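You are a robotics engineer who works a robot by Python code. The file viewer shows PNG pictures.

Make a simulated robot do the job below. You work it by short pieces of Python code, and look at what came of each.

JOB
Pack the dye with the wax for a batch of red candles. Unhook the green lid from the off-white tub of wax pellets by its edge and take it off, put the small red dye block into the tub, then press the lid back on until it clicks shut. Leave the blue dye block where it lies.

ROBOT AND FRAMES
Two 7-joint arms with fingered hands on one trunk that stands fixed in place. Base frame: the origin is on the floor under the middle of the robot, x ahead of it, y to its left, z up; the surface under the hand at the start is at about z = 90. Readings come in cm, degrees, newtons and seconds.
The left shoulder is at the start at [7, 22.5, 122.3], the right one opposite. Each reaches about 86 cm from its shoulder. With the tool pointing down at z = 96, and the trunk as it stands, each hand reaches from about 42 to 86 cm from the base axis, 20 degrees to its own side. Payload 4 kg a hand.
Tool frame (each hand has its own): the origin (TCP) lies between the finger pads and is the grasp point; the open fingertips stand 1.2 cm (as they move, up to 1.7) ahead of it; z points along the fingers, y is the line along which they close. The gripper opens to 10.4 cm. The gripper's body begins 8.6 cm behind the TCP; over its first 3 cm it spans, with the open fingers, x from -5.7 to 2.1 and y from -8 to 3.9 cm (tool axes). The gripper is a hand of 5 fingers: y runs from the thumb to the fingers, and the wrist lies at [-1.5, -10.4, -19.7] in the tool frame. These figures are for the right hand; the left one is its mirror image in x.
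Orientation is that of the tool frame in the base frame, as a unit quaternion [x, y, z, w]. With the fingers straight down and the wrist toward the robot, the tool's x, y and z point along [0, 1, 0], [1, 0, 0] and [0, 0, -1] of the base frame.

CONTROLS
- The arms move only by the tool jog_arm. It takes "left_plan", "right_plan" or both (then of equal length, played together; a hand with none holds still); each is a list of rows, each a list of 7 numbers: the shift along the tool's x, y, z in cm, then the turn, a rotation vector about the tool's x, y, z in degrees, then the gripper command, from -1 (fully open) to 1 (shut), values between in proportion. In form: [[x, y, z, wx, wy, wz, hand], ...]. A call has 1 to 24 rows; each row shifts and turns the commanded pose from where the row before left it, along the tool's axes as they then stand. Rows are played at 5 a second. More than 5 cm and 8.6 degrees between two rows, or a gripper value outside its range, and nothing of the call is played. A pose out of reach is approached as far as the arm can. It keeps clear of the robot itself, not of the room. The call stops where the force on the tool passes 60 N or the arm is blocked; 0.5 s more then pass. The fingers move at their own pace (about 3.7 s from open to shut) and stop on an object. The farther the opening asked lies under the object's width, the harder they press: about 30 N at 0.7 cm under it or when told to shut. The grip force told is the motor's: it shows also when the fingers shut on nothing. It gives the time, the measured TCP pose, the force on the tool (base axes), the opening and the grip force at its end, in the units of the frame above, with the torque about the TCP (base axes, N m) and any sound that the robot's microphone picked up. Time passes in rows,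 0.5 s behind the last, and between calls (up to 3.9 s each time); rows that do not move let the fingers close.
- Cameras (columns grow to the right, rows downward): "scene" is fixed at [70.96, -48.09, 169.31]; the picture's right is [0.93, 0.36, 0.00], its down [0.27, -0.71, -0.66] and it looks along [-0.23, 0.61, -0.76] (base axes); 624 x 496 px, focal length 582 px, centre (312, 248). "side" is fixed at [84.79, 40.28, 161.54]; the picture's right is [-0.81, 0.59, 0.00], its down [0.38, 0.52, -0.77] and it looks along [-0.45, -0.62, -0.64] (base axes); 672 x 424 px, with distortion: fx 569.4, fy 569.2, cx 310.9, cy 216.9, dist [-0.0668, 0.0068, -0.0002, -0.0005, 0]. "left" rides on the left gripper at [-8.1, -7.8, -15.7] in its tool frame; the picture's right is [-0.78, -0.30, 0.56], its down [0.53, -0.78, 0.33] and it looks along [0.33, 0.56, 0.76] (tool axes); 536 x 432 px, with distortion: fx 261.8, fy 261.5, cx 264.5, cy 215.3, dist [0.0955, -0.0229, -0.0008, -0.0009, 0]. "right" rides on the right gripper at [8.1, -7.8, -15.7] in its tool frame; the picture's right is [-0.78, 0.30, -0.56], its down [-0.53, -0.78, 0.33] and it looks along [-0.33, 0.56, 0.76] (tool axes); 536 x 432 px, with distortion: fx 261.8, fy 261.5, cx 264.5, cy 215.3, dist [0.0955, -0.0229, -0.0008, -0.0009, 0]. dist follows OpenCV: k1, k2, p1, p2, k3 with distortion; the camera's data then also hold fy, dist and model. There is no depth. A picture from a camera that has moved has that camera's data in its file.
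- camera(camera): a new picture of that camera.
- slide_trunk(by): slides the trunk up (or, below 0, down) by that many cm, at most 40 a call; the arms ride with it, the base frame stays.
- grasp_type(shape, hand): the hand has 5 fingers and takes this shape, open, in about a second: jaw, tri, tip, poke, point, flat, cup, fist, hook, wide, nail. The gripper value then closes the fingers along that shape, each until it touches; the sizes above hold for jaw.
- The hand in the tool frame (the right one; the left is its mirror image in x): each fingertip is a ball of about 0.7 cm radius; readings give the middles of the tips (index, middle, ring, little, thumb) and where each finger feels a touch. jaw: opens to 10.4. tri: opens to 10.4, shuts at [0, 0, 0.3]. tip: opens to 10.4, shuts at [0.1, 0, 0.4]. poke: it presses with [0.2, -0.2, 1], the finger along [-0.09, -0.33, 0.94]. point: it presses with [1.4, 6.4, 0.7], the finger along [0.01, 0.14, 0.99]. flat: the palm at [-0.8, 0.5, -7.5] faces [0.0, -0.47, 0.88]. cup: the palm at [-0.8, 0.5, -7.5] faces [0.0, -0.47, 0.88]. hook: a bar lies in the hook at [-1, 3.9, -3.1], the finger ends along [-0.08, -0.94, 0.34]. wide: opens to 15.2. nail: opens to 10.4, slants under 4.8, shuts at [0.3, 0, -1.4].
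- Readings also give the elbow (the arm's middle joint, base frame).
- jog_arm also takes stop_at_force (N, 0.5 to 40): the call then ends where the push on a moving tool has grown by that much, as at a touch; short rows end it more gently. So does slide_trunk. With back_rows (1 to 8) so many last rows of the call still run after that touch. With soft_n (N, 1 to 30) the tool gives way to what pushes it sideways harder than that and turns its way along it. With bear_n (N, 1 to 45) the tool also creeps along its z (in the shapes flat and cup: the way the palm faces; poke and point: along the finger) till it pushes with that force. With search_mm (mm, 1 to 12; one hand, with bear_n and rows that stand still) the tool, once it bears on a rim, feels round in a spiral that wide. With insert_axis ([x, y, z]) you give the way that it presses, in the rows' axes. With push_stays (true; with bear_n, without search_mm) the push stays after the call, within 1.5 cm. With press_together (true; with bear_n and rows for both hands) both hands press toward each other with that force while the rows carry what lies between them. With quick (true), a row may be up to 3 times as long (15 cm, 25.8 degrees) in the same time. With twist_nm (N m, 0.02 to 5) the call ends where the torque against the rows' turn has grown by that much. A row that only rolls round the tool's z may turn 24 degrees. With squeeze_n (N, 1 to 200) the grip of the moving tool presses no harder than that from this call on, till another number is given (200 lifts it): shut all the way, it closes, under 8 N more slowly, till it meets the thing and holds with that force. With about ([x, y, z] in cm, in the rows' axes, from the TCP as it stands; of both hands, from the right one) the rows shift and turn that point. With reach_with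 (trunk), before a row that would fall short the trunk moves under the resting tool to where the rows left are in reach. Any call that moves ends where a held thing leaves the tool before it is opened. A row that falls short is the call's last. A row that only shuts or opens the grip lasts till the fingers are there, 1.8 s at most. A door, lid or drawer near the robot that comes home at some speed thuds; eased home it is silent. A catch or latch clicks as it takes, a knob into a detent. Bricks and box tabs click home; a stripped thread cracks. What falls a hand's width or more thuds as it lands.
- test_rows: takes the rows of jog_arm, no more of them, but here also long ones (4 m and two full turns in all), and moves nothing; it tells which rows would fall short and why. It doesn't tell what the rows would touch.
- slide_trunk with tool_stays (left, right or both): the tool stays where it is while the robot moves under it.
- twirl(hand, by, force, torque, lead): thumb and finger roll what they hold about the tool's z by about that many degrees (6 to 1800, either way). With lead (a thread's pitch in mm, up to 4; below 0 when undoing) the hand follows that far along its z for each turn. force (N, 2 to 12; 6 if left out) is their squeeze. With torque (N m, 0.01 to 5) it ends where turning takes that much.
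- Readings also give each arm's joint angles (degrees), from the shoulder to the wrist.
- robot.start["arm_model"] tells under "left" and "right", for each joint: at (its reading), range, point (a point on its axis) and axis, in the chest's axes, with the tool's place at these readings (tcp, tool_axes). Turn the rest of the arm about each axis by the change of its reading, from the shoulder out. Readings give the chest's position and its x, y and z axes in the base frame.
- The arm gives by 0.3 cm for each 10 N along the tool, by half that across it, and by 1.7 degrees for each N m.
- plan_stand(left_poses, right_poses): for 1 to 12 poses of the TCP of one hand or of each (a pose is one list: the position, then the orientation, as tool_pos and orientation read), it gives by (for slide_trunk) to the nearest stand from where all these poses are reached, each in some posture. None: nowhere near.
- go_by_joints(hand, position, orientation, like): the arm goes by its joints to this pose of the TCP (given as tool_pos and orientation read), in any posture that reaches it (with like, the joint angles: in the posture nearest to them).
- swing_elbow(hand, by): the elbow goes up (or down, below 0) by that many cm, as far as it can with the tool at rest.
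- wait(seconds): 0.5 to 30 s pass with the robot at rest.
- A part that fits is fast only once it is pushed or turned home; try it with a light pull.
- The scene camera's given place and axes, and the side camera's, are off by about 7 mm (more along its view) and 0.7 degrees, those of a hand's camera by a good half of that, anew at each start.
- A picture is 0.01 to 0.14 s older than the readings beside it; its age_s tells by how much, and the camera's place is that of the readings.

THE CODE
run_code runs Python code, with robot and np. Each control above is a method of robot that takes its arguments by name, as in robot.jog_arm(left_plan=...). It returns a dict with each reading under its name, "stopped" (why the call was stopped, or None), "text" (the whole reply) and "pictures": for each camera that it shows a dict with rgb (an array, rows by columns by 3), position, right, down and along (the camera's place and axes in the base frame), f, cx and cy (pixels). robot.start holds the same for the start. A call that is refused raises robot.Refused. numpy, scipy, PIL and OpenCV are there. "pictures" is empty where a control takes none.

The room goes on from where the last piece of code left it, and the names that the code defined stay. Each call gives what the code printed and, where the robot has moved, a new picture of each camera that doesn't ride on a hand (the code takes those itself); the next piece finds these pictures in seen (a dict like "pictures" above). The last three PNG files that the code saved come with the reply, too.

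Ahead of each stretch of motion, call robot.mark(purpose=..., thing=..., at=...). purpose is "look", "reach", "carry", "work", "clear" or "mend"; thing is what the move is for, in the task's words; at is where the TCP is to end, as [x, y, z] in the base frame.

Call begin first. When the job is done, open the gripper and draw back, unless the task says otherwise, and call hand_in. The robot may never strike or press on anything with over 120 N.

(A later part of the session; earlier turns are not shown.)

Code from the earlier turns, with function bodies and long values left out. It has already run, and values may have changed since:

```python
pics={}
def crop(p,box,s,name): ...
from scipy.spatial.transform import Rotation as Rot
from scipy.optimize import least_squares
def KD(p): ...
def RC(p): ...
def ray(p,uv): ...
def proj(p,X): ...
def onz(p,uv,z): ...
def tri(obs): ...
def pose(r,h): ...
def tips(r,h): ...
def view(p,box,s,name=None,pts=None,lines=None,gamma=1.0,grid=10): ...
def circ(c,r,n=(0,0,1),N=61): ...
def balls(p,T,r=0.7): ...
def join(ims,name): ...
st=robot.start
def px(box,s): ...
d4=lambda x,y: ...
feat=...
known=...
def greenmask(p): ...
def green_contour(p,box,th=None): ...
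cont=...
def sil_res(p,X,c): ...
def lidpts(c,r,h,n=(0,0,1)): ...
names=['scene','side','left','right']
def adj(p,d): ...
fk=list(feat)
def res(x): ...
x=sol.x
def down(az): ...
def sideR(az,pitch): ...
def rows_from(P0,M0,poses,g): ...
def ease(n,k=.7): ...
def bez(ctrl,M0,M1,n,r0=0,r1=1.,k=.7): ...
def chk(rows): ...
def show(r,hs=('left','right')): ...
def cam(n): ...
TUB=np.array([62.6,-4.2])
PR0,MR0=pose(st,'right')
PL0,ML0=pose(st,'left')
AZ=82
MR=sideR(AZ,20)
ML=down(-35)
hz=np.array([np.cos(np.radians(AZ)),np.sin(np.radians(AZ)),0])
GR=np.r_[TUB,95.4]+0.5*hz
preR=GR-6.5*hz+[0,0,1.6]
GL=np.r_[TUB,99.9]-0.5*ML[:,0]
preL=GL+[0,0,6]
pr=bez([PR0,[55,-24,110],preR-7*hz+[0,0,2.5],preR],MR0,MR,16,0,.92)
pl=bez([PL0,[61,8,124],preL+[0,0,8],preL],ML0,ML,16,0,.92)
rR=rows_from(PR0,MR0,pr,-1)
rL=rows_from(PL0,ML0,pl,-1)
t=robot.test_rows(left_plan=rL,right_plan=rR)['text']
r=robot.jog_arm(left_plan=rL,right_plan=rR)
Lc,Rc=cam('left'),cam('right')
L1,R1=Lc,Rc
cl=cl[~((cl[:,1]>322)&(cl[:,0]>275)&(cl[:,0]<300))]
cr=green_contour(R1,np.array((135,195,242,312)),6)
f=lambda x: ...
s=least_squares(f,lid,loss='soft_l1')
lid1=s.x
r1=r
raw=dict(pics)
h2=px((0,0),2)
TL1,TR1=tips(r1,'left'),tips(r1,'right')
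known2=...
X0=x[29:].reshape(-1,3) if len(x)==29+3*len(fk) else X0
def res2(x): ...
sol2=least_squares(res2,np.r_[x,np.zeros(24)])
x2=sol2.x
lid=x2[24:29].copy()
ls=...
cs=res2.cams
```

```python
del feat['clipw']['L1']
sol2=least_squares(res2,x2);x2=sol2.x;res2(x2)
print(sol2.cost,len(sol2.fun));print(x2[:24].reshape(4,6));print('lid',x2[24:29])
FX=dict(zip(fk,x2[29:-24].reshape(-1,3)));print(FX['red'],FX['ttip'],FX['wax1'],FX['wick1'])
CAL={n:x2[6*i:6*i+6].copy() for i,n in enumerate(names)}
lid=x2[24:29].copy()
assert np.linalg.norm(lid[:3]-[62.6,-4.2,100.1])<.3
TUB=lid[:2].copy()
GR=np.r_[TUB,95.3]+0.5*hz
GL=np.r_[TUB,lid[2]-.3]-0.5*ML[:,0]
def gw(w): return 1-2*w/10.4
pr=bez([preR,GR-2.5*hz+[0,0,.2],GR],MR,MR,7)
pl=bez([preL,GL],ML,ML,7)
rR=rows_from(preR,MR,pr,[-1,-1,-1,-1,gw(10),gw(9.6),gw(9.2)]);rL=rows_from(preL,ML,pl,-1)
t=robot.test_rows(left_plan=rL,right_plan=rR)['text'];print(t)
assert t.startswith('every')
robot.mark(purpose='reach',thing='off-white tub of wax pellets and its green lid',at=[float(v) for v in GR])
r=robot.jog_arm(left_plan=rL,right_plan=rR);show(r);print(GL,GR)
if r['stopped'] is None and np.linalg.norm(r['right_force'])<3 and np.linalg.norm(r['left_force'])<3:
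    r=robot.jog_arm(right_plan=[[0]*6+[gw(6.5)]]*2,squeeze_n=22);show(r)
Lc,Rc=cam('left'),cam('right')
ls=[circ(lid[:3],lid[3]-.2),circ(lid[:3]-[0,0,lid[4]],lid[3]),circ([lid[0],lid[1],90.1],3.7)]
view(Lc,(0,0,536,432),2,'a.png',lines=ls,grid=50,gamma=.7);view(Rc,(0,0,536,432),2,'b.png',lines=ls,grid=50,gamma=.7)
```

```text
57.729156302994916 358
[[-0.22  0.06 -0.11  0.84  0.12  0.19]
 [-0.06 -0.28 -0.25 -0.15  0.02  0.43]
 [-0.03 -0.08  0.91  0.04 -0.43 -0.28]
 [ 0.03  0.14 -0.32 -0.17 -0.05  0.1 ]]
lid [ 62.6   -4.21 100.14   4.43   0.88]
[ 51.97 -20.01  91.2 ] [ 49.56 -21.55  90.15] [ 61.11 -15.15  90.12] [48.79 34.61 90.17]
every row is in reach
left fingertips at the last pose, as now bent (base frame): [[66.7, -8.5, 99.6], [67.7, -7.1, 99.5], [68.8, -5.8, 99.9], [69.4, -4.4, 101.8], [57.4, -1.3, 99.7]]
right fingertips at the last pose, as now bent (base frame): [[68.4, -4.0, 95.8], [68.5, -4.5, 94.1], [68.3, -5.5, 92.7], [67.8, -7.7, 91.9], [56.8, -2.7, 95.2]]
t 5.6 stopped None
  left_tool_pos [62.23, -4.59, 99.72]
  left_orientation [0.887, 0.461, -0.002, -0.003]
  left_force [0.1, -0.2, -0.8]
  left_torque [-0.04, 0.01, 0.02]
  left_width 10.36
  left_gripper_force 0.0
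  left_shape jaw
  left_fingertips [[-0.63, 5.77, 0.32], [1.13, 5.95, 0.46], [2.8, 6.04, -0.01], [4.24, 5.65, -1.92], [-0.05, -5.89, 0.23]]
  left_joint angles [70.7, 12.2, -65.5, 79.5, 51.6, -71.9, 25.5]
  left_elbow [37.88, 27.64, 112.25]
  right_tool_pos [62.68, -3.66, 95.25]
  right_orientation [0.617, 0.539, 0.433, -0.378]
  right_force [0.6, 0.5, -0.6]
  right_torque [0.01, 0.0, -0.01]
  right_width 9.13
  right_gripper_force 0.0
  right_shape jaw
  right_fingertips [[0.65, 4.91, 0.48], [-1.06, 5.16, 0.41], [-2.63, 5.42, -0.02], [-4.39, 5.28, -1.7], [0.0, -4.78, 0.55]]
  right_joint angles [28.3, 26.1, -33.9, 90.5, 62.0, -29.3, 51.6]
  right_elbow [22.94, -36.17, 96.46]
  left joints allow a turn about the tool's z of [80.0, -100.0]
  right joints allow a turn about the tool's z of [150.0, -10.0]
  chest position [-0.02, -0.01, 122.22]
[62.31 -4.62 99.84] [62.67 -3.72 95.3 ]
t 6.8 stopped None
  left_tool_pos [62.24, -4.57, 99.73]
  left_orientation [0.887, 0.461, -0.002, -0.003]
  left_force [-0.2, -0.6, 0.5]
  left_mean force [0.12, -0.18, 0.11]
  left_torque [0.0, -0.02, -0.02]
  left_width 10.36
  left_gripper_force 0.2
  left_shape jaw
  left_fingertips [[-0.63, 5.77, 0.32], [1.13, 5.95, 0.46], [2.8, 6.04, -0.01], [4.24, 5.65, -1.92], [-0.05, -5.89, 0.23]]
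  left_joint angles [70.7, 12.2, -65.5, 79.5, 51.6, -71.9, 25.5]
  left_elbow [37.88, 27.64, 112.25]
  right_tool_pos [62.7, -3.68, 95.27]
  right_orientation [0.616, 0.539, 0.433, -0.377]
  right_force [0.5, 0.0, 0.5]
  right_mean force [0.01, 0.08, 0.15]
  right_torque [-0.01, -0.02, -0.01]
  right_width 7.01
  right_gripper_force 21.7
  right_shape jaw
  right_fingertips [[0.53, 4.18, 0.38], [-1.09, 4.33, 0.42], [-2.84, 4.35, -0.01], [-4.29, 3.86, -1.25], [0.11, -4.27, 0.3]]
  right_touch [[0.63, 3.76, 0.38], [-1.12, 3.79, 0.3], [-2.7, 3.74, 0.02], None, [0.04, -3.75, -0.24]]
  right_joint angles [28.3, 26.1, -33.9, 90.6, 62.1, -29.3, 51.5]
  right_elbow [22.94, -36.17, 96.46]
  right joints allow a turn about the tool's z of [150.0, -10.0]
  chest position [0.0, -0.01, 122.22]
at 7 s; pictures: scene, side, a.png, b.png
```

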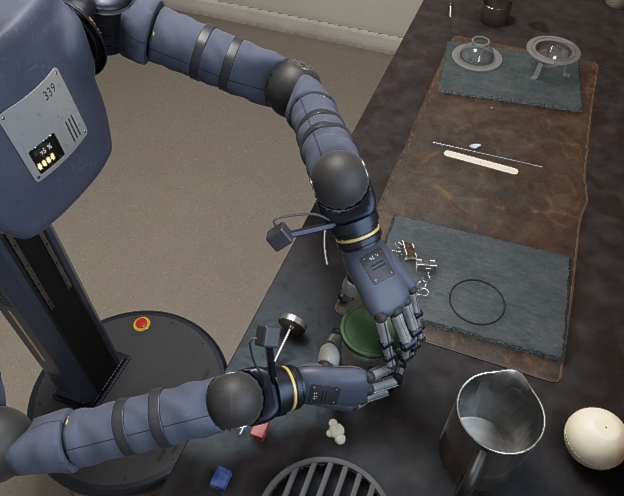

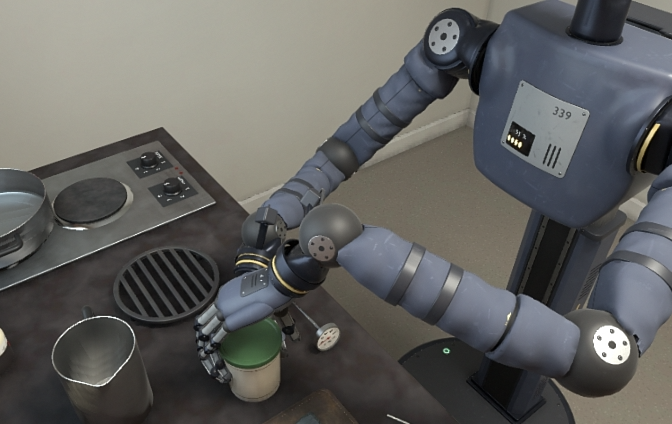

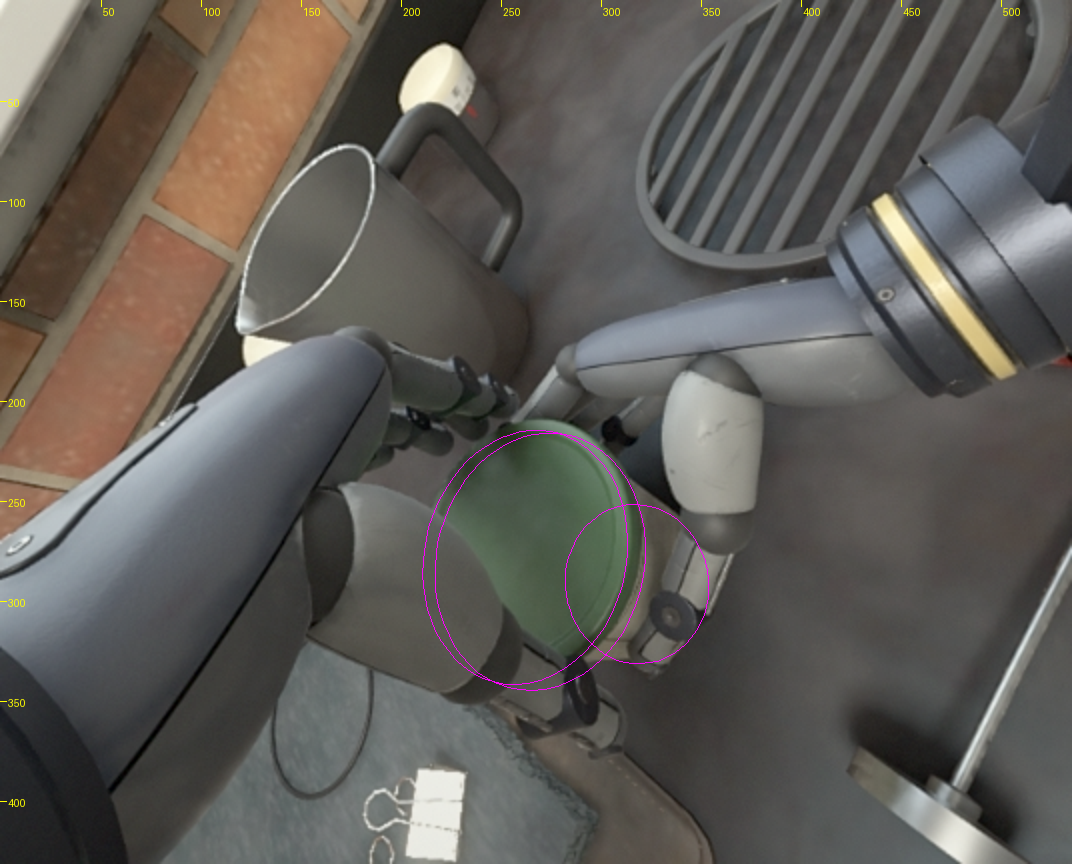

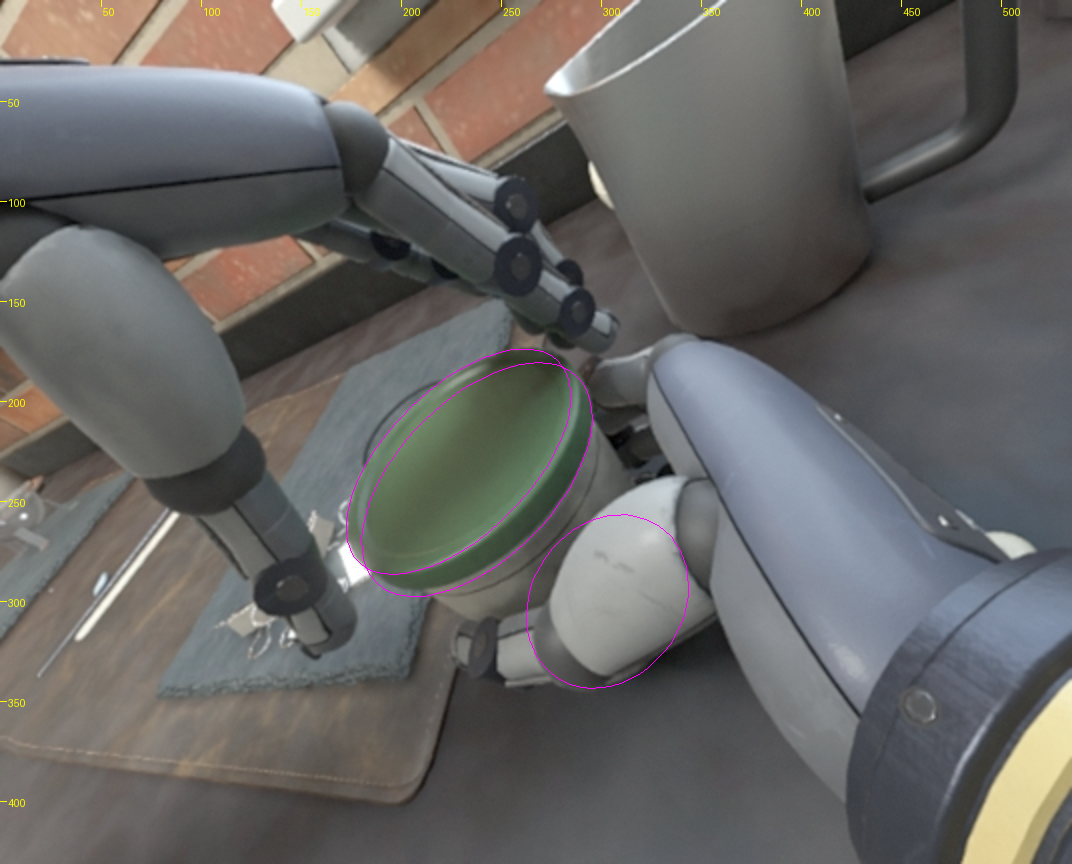

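```python
r2=r;L2,R2=Lc,Rc
Sc,Dc=cam('scene'),cam('side');S2,D2=Sc,Dc
join([view(Sc,(320,280,420,395),7,lines=ls,gamma=.7),view(Dc,(195,300,295,410),7,lines=ls,gamma=.7)],'a.png')
join([view(Lc,(200,180,370,385),5,lines=ls+balls(Lc,tips(r,'left')),gamma=.6),view(Rc,(135,140,330,345),5,lines=ls+balls(Rc,tips(r,'left')),gamma=.6)],'b.png')
```

```text
at 7 s; pictures: a.png, b.png
```

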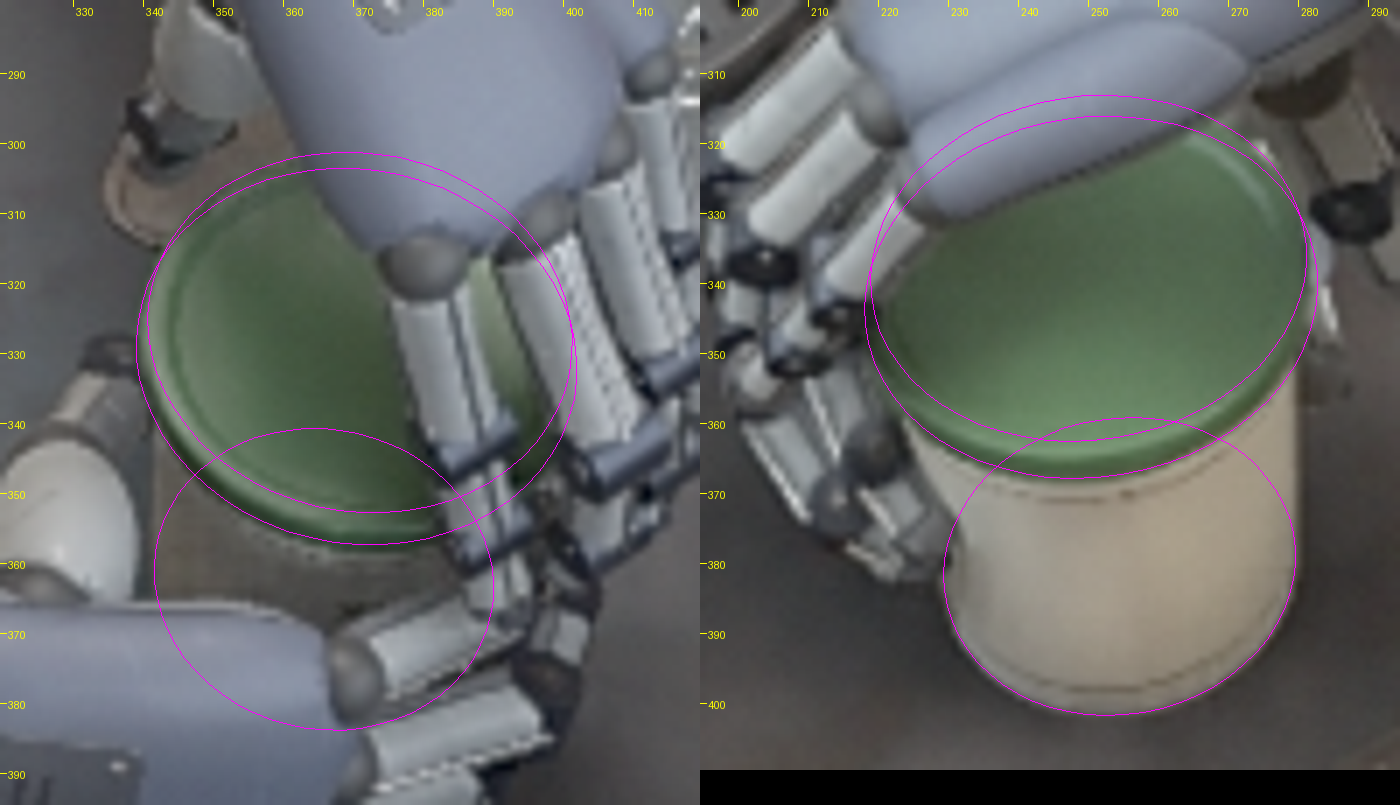

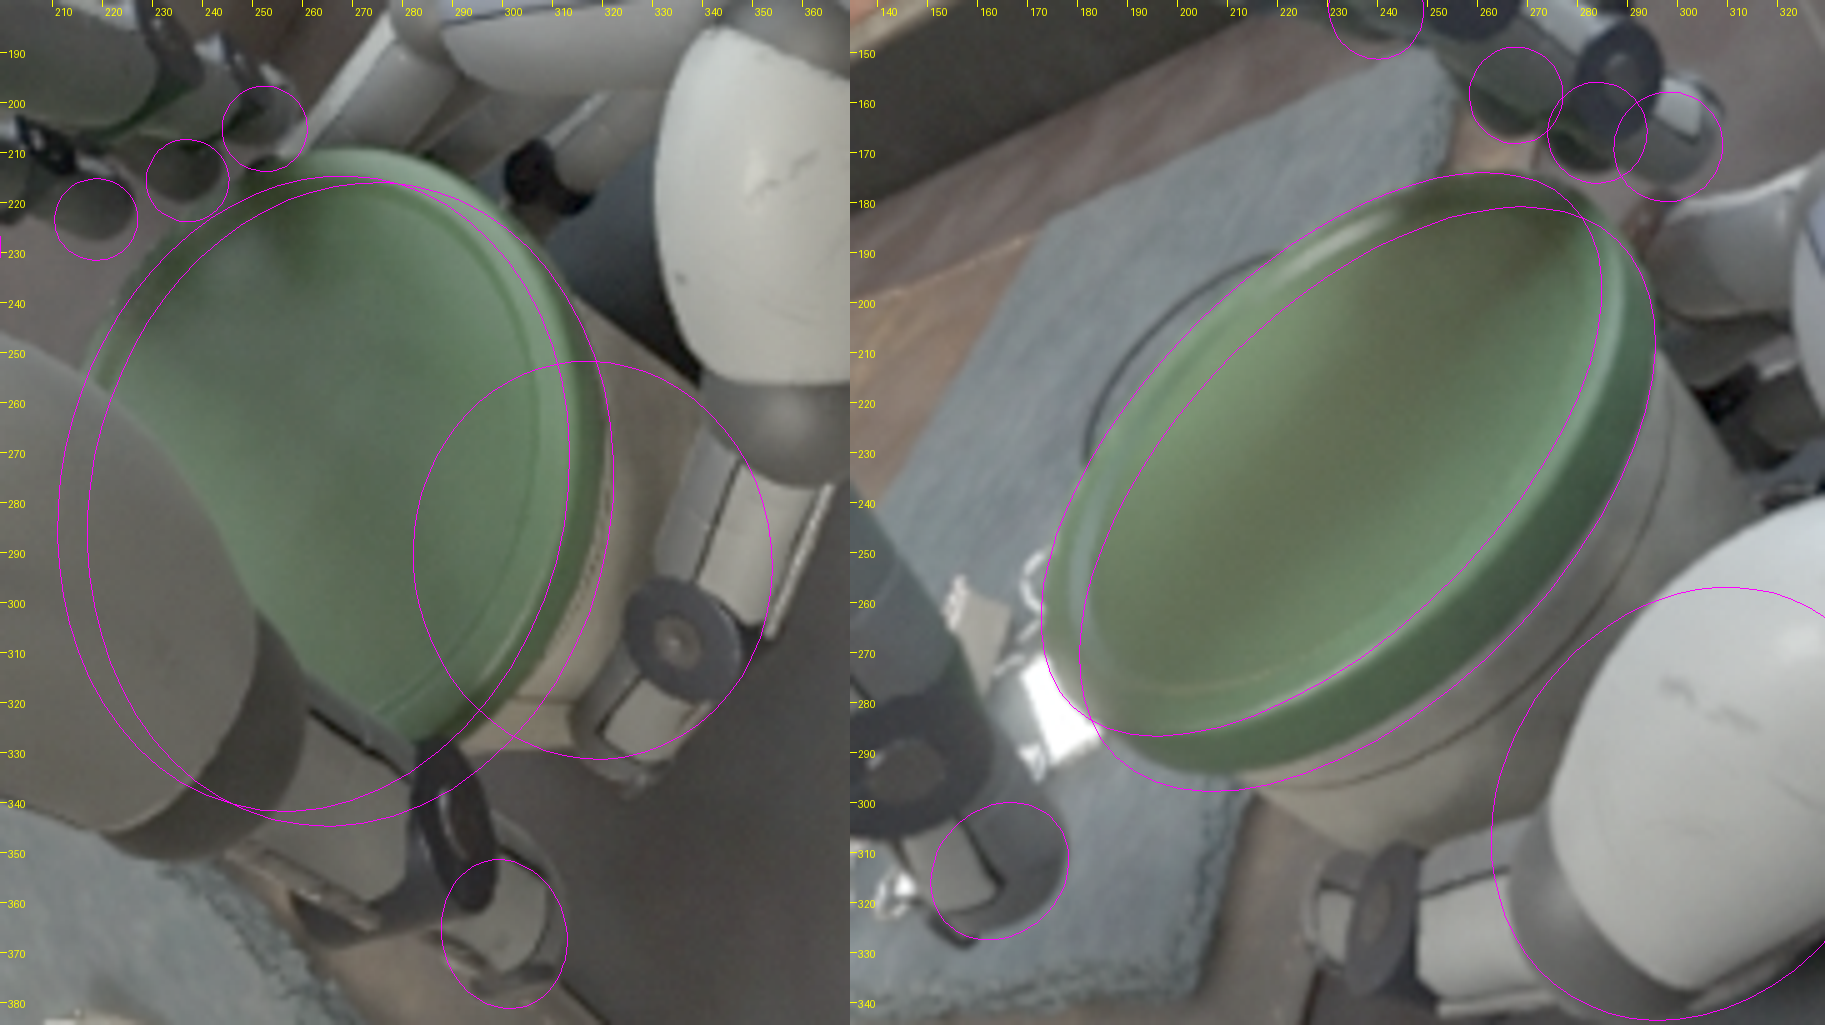

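```python
robot.mark(purpose='reach',thing='green lid',at=[float(v) for v in GL])
gL=gw(7.2)
r=robot.jog_arm(left_plan=[[0]*6+[gL]]*2,squeeze_n=22);show(r)
r3=r
Lc,Rc=cam('left'),cam('right');L3,R3=Lc,Rc
join([view(Lc,(200,180,370,385),5,lines=ls+balls(Lc,tips(r,'left')),gamma=.6),view(Rc,(135,140,330,345),5,lines=ls+balls(Rc,tips(r,'left')),gamma=.6)],'b.png')
```

```text
t 8.3 stopped None
  left_tool_pos [62.21, -4.57, 99.75]
  left_orientation [0.887, 0.462, -0.003, -0.001]
  left_force [-1.5, -1.0, 0.3]
  left_mean force [-1.12, -0.11, 0.17]
  left_torque [0.02, 0.04, 0.05]
  left_width 8.65
  left_gripper_force 22.4
  left_shape jaw
  left_fingertips [[-0.63, 4.84, 0.44], [1.11, 5.1, 0.37], [2.72, 4.63, 0.03], [4.18, 4.71, -1.36], [-0.05, -4.68, 0.41]]
  left_touch [[-0.61, 4.49, 0.21], [0.97, 4.53, 0.49], [2.47, 4.3, 0.02], None, [-0.01, -4.25, 0.03]]
  left_joint angles [70.7, 12.2, -65.5, 79.6, 51.6, -71.9, 25.6]
  left_elbow [37.88, 27.64, 112.25]
  right_tool_pos [62.76, -3.79, 95.23]
  right_orientation [0.617, 0.539, 0.433, -0.378]
  right_force [1.9, 0.2, 0.5]
  right_mean force [0.8, -0.05, -0.01]
  right_torque [-0.01, -0.03, 0.02]
  right_width 6.95
  right_gripper_force 20.2
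  right_shape jaw
  right_fingertips [[0.53, 4.18, 0.38], [-1.09, 4.33, 0.42], [-2.84, 4.35, -0.01], [-4.29, 3.86, -1.25], [-0.09, -4.15, 0.29]]
  right_touch [[0.61, 3.79, 0.35], [-1.06, 3.9, 0.25], [-2.69, 3.79, 0.08], None, [0.02, -3.82, -0.24]]
  right_joint angles [28.3, 26.1, -33.9, 90.6, 62.1, -29.3, 51.6]
  right_elbow [22.94, -36.17, 96.46]
  left joints allow a turn about the tool's z of [80.0, -100.0]
  chest position [-0.01, 0.0, 122.22]
at 8 s; pictures: scene, side, b.png
```

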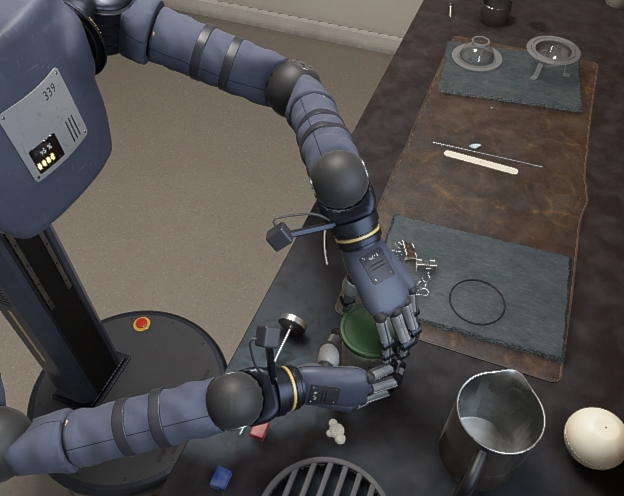

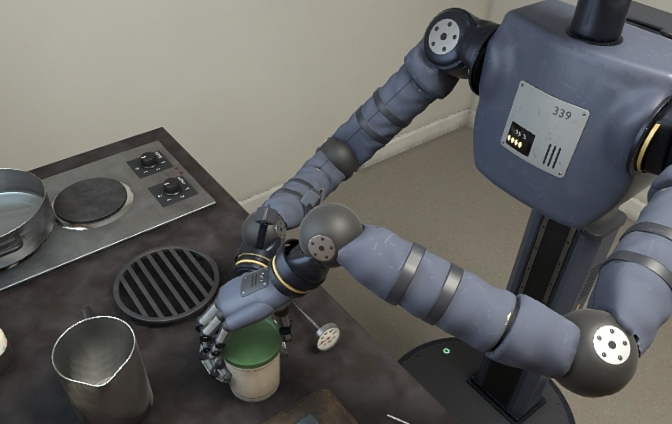

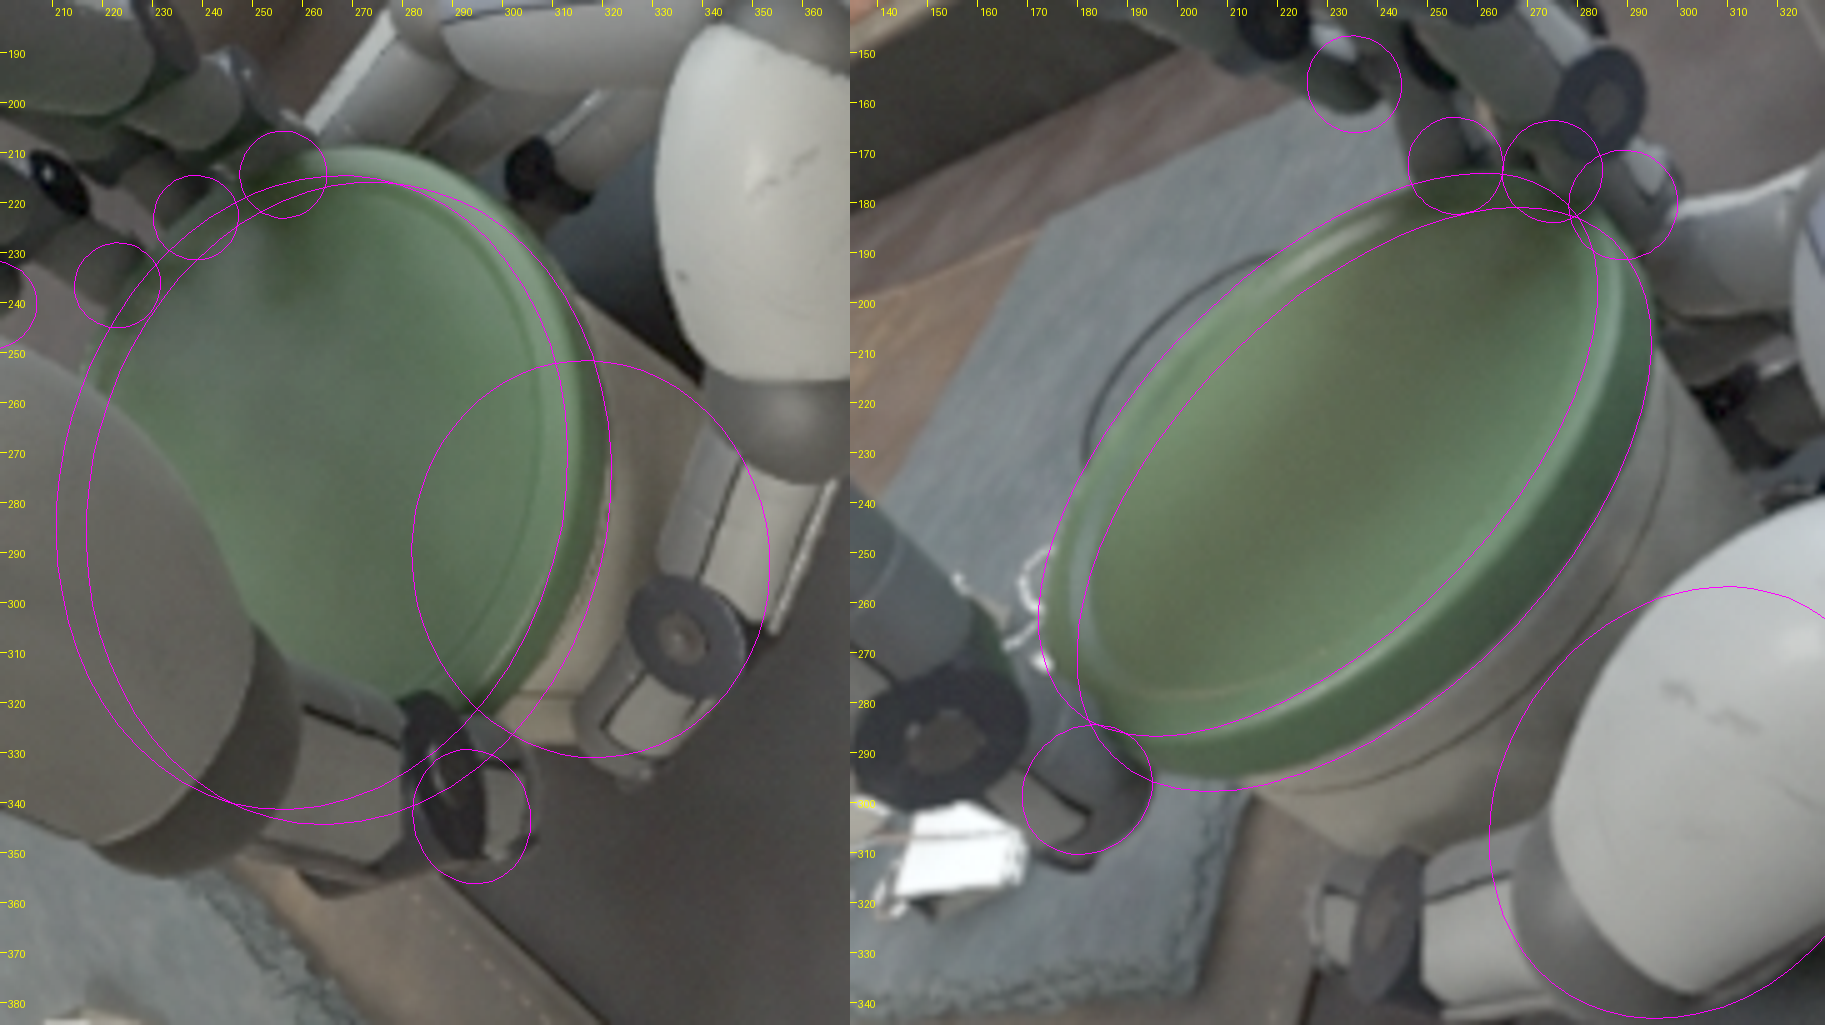

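```python
piv=np.array([0.5,4.4,0.])
def tiltpose(a,up):
    N=ML@Rot.from_rotvec([np.radians(a),0,0]).as_matrix()
    return GL+ML@piv-N@piv+[0,0,up],N
pl=[tiltpose(7*s,.3*s) for s in np.arange(1,7)/6]
robot.mark(purpose='work',thing='green lid',at=[float(v) for v in pl[-1][0]])
r=robot.jog_arm(left_plan=rows_from(GL,ML,pl,gL));show(r);curL=pl[-1];print(curL[0])
print([l for l in r['text'].split('\n') if not l.startswith(('left_','right_'))])
Lc,Rc=cam('left'),cam('right')
join([view(Lc,(200,180,370,385),5,lines=ls,gamma=.6),view(Rc,(135,140,330,345),5,lines=ls,gamma=.6)],'b.png')
```

```text
t 10.1 stopped None
  left_tool_pos [62.34, -4.68, 100.75]
  left_orientation [0.884, 0.463, -0.028, -0.054]
  left_force [0.3, -2.1, 0.4]
  left_torque [0.01, 0.01, -0.05]
  left_width 8.59
  left_gripper_force 22.4
  left_shape jaw
  left_fingertips [[-0.63, 4.84, 0.44], [1.11, 5.1, 0.37], [2.74, 4.63, -0.07], [4.18, 4.71, -1.36], [0.1, -4.68, 0.43]]
  left_touch [[-0.55, 4.45, 0.24], [0.97, 4.56, 0.38], [2.52, 4.23, 0.07], None, [0.2, -4.31, 0.07]]
  left_joint angles [74.2, 8.3, -65.3, 72.3, 56.2, -77.7, 22.4]
  left_elbow [39.01, 25.73, 114.26]
  right_tool_pos [62.55, -3.85, 95.33]
  right_orientation [0.616, 0.539, 0.433, -0.377]
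  right_force [0.1, -0.1, 0.6]
  right_torque [-0.02, -0.05, 0.0]
  right_width 6.76
  right_gripper_force 17.2
  right_shape jaw
  right_fingertips [[0.53, 4.18, 0.38], [-1.1, 4.18, 0.37], [-2.77, 4.2, 0.03], [-4.19, 3.77, -1.25], [0.2, -4.21, 0.29]]
  right_touch [[0.59, 3.76, 0.29], [-1.1, 3.86, 0.23], [-2.62, 3.77, 0.08], None, [0.15, -3.85, -0.32]]
  right_joint angles [28.2, 26.2, -33.9, 90.7, 62.1, -29.2, 51.4]
  right_elbow [22.45, -35.81, 96.53]
  left joints allow a turn about the tool's z of [60.0, -90.0]
  chest position [-0.02, 0.0, 122.22]
  heard pop
[ 62.34  -4.64 100.67]
['time_s: 10.1', "left joints allow a turn about the tool's z of: [60.0, -90.0]", 'trunk travel left (down, up): [-71.8, 22.2]', 'chest position: [-0.02, 0.0, 122.22]', 'chest axes: [[1.0, 0.0, 0.0], [0.0, 1.0, 0.0], [0.0, 0.0, 1.0]]', 'heard: pop']
at 10 s; pictures: scene, side, b.png
```

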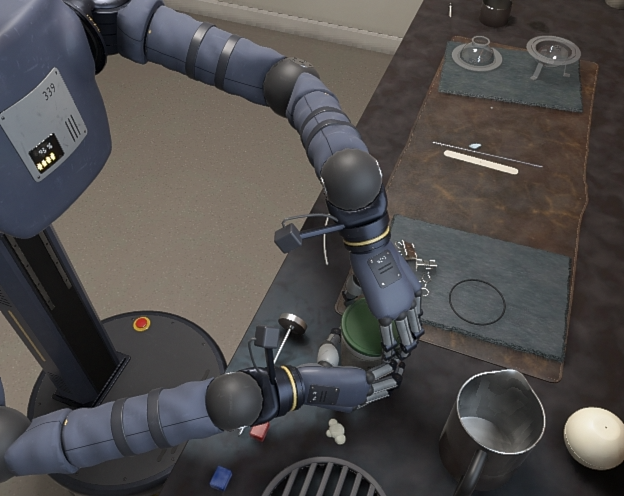

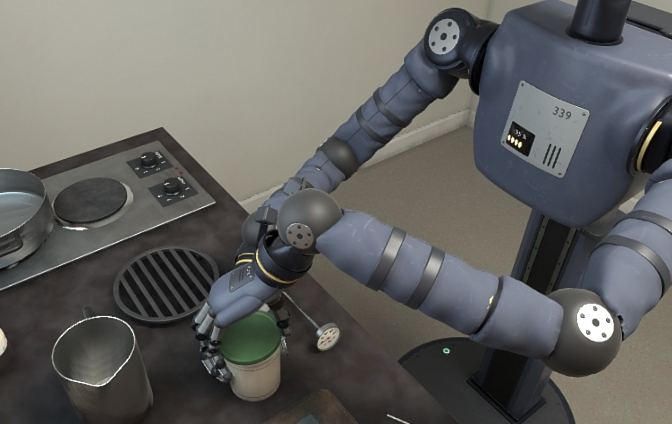

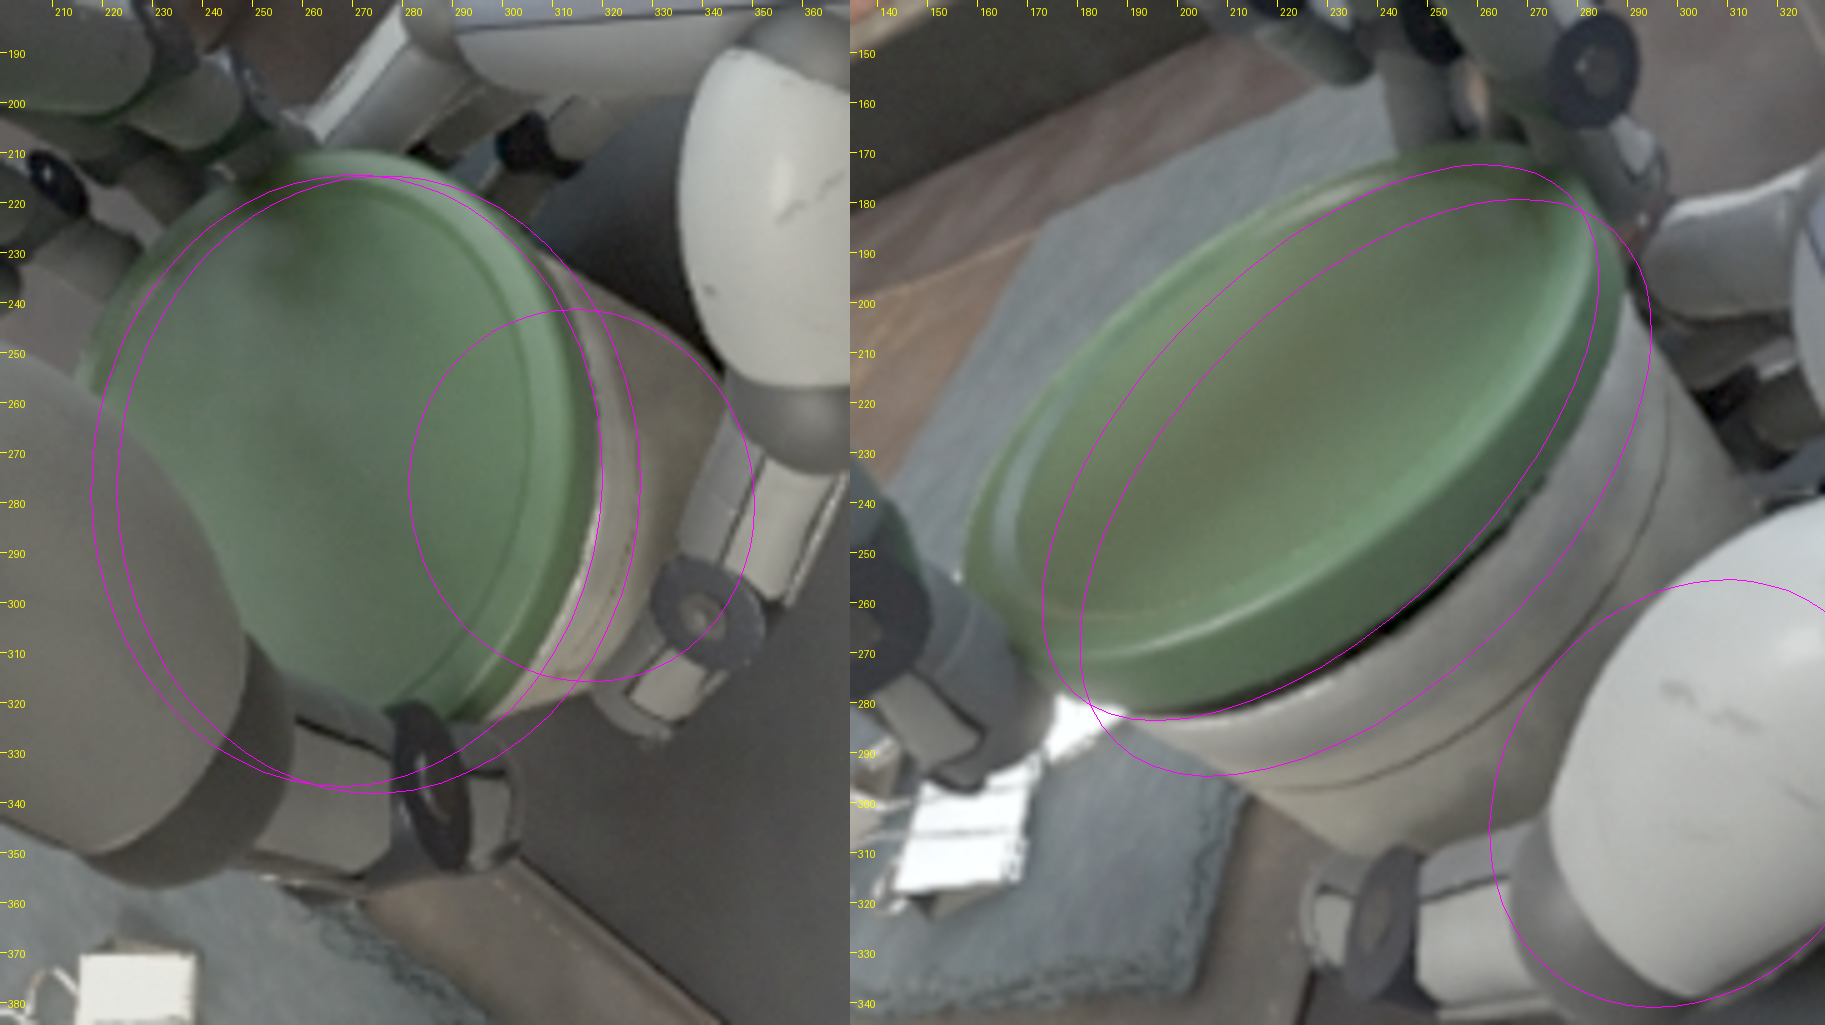

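```python
WL=np.array([62.3,12.5,106.5])
pl=bez([curL[0],curL[0]+[0,0,5],[62.3,-2,107],WL],curL[1],ML,12,.15,.9)
rows=rows_from(*curL,pl,gL);print(chk(rows),np.array([p for p,_ in pl]))
robot.mark(purpose='carry',thing='green lid',at=[float(v) for v in WL])
r=robot.jog_arm(left_plan=rows);show(r);curL=pl[-1];r4=r
Lc,Rc,Sc,Dc=cam('left'),cam('right'),cam('scene'),cam('side');L4,R4,S4,D4=Lc,Rc,Sc,Dc
lt=[circ([*TUB,99.9],4.05),circ([*TUB,90.1],3.7)]
join([view(Sc,(320,280,420,395),7,lines=lt,gamma=.7),view(Dc,(195,300,295,410),7,lines=lt,gamma=.7)],'a.png')
join([view(Lc,(150,100,536,432),3,lines=lt,gamma=.6,grid=50),view(Rc,(135,140,330,345),5,lines=lt,gamma=.6)],'b.png')
```

```text
(12, np.float64(2.8), np.float64(1.04)) [[ 62.34  -4.63 101.24]
 [ 62.34  -4.55 102.09]
 [ 62.34  -4.31 103.08]
 [ 62.33  -3.81 104.06]
 [ 62.33  -2.91 104.94]
 [ 62.32  -1.51 105.65]
 [ 62.31   0.43 106.15]
 [ 62.31   2.87 106.45]
 [ 62.3    5.63 106.58]
 [ 62.3    8.43 106.59]
 [ 62.3   10.87 106.55]
 [ 62.3   12.5  106.5 ]]
t 13.2 stopped None
  left_tool_pos [62.26, 12.62, 106.42]
  left_orientation [0.886, 0.463, -0.003, 0.001]
  left_force [0.2, 1.0, -0.7]
  left_torque [-0.02, 0.0, 0.03]
  left_width 8.55
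  left_gripper_force 21.7
  left_shape jaw
  left_fingertips [[-0.63, 4.84, 0.44], [1.11, 5.1, 0.37], [2.86, 4.52, -0.03], [4.18, 4.71, -1.36], [-0.1, -4.7, 0.4]]
  left_touch [[-0.64, 4.49, 0.17], [1.01, 4.61, 0.39], [2.52, 4.23, -0.02], None, [0.07, -4.26, 0.14]]
  left_joint angles [71.1, 34.4, -54.7, 90.7, 65.6, -77.4, 12.4]
  left_elbow [34.09, 39.91, 114.39]
  right_tool_pos [62.57, -3.84, 95.34]
  right_orientation [0.616, 0.539, 0.433, -0.377]
  right_force [-0.1, -0.6, 0.7]
  right_torque [-0.03, -0.1, 0.02]
  right_width 6.77
  right_gripper_force 12.5
  right_shape jaw
  right_fingertips [[0.53, 4.18, 0.38], [-1.1, 4.18, 0.37], [-2.77, 4.2, 0.03], [-4.16, 3.75, -1.27], [0.05, -4.35, 0.24]]
  right_touch [[0.59, 3.78, 0.32], [-1.08, 3.72, 0.28], [-2.69, 3.67, 0.08], None, [0.07, -3.84, -0.37]]
  right_joint angles [28.2, 26.2, -33.9, 90.5, 62.3, -29.1, 51.2]
  right_elbow [22.82, -36.21, 96.73]
  left joints allow a turn about the tool's z of [100.0, -160.0]
  chest position [-0.07, 0.0, 122.4]
at 13 s; pictures: scene, side, a.png
```

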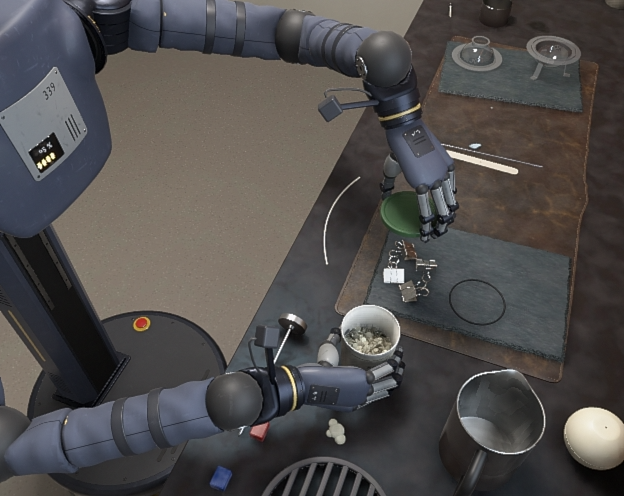

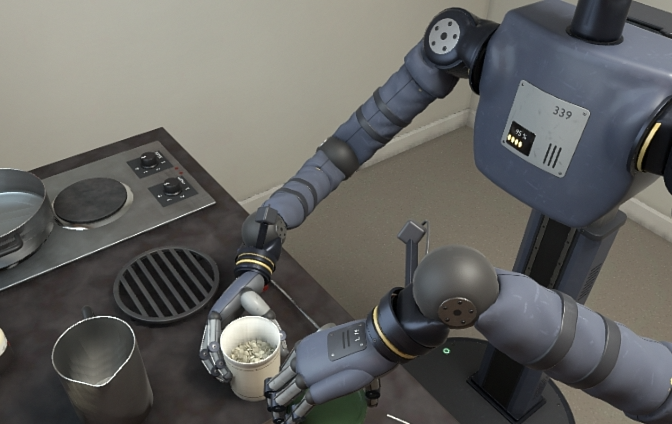

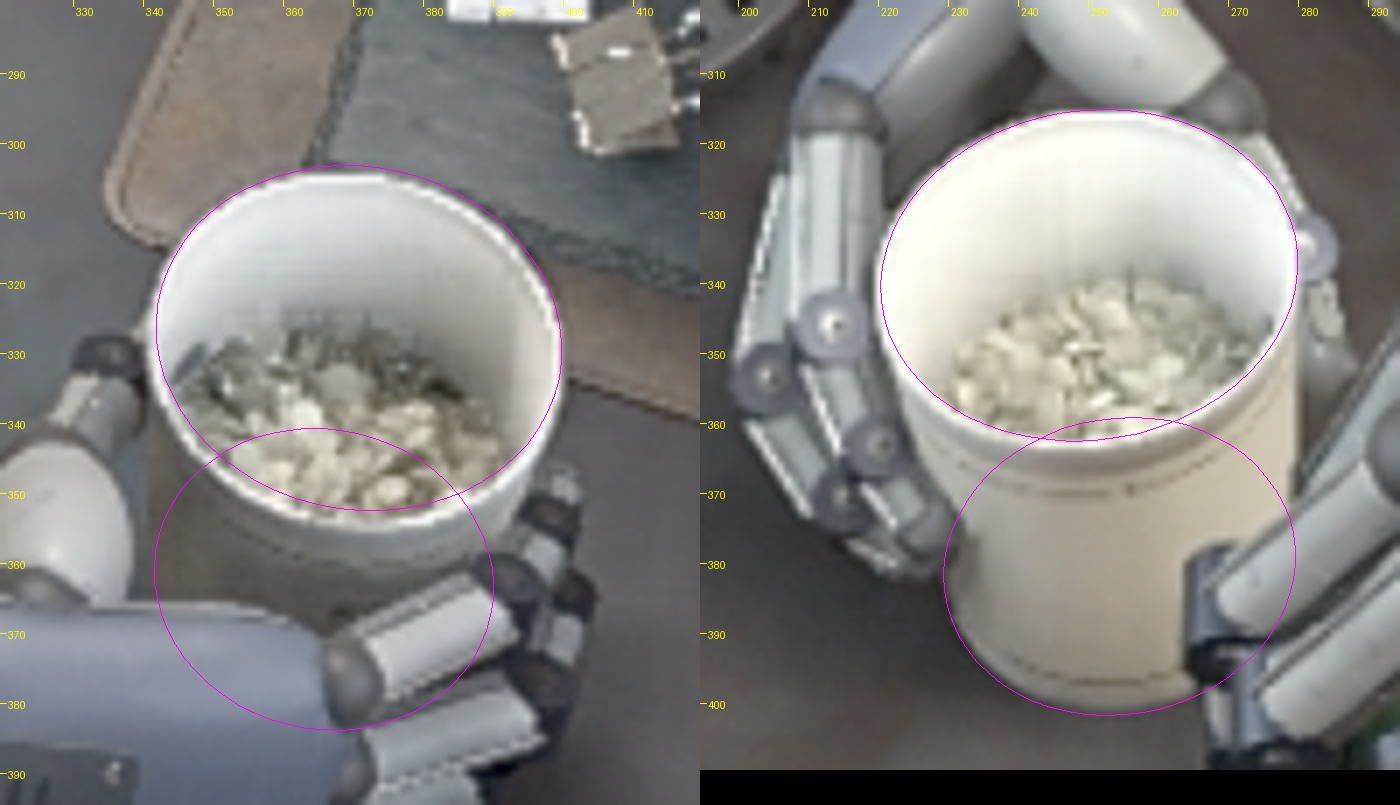

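```python
RED=np.array([51.98,-20.0,90.0])
MB=down(90)
hovR=np.array([RED[0]+.2,RED[1],98.])
p1=bez([GR,GR-6*hz+[0,0,.8],[58,-19,103],hovR],MR,MB,21,.12,1.,k=.35)
pr=[(GR,MR)]*3+p1
rR=rows_from(GR,MR,pr,-1);print(chk(rR))
print(robot.test_rows(right_plan=rR)['text'])
ft=np.array(st['right_fingertips']); ex=np.vstack([ft,[[1,7,-3],[-1,7.4,-3],[-5,5,-5]]])
for P,M in p1:
    T=P+ex@M.T
    print(P,'tub gap',(np.linalg.norm(T[:,:2]-TUB,axis=1)-4.05-.7).min().round(1),'zmin',T[:,2].min().round(1),'thumb',T[4],'wrist',P+M@[-1.5,-10.4,-19.7])
print(robot.test_rows(right_plan=rows_from(GR,MR,p1+[(hovR-[0,0,6.6],MB),(hovR+[2,3,6],MB),(np.r_[TUB,99],down(70))],-1))['text'])
```

```text
(24, np.float64(1.32), np.float64(7.31))
every row is in reach
right fingertips at the last pose, as now bent (base frame): [[51.6, -15.8, 97.6], [53.3, -15.8, 97.6], [55.0, -15.8, 98.0], [56.4, -16.3, 99.3], [52.1, -24.3, 97.7]]
[62.58 -4.32 95.4 ] tub gap 1.1 zmin 91.9 thumb [56.78 -3.34 95.3 ] wrist [ 49.63 -21.71 100.73]
[62.45 -5.03 95.56] tub gap 1.1 zmin 92.1 thumb [56.65 -4.04 95.45] wrist [ 49.5  -22.42 100.88]
[62.28 -5.83 95.77] tub gap 1.1 zmin 92.3 thumb [56.48 -4.85 95.67] wrist [ 49.33 -23.22 101.1 ]
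[62.06 -6.72 96.06] tub gap 1.1 zmin 93.0 thumb [56.22 -6.11 95.7 ] wrist [ 50.   -24.65 101.68]
[61.79 -7.69 96.4 ] tub gap 1.0 zmin 93.8 thumb [55.94 -7.58 95.74] wrist [ 50.9  -26.21 102.49]
[61.46 -8.73 96.8 ] tub gap 0.9 zmin 94.7 thumb [55.67 -9.15 95.85] wrist [ 51.83 -27.74 103.47]
[61.08 -9.82 97.24] tub gap 0.8 zmin 95.7 thumb [ 55.41 -10.81  96.03] wrist [ 52.75 -29.18 104.61]
[ 60.64 -10.93  97.71] tub gap 0.8 zmin 96.3 thumb [ 55.16 -12.51  96.27] wrist [ 53.64 -30.5  105.88]
[ 60.14 -12.06  98.17] tub gap 0.8 zmin 96.6 thumb [ 54.92 -14.23  96.56] wrist [ 54.46 -31.65 107.25]
[ 59.59 -13.17  98.62] tub gap 1.1 zmin 96.9 thumb [ 54.69 -15.92  96.87] wrist [ 55.19 -32.6  108.68]
[ 58.99 -14.24  99.02] tub gap 1.4 zmin 97.2 thumb [ 54.47 -17.55  97.21] wrist [ 55.79 -33.34 110.13]
[ 58.34 -15.26  99.36] tub gap 2.0 zmin 97.5 thumb [ 54.26 -19.09  97.53] wrist [ 56.24 -33.85 111.55]
[ 57.66 -16.2   99.61] tub gap 2.7 zmin 97.8 thumb [ 54.06 -20.5   97.83] wrist [ 56.52 -34.12 112.89]
[ 56.96 -17.05  99.76] tub gap 3.5 zmin 98.1 thumb [ 53.85 -21.76  98.08] wrist [ 56.64 -34.16 114.11]
[ 56.23 -17.8   99.8 ] tub gap 4.0 zmin 98.3 thumb [ 53.64 -22.86  98.27] wrist [ 56.58 -34.   115.17]
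[ 55.5  -18.44  99.73] tub gap 4.3 zmin 98.4 thumb [ 53.42 -23.77  98.39] wrist [ 56.36 -33.65 116.05]
[ 54.77 -18.96  99.55] tub gap 4.9 zmin 98.4 thumb [ 53.19 -24.51  98.42] wrist [ 55.99 -33.15 116.74]
[ 54.06 -19.36  99.26] tub gap 5.6 zmin 98.4 thumb [ 52.95 -25.07  98.37] wrist [ 55.5  -32.53 117.23]
[ 53.39 -19.67  98.89] tub gap 6.3 zmin 98.2 thumb [ 52.7  -25.47  98.24] wrist [ 54.93 -31.84 117.54]
[ 52.75 -19.87  98.46] tub gap 6.8 zmin 98.0 thumb [ 52.46 -25.73  98.05] wrist [ 54.31 -31.12 117.69]
[ 52.18 -20.    98.  ] tub gap 7.0 zmin 97.6 thumb [ 52.22 -25.88  97.81] wrist [ 53.68 -30.4  117.7 ]
every row is in reach
right fingertips at the last pose, as now bent (base frame): [[63.4, -0.1, 98.6], [65.0, -0.7, 98.6], [66.6, -1.2, 99.0], [67.8, -2.2, 100.3], [61.0, -8.2, 98.7]]
at 13 s; pictures: scene, side
```

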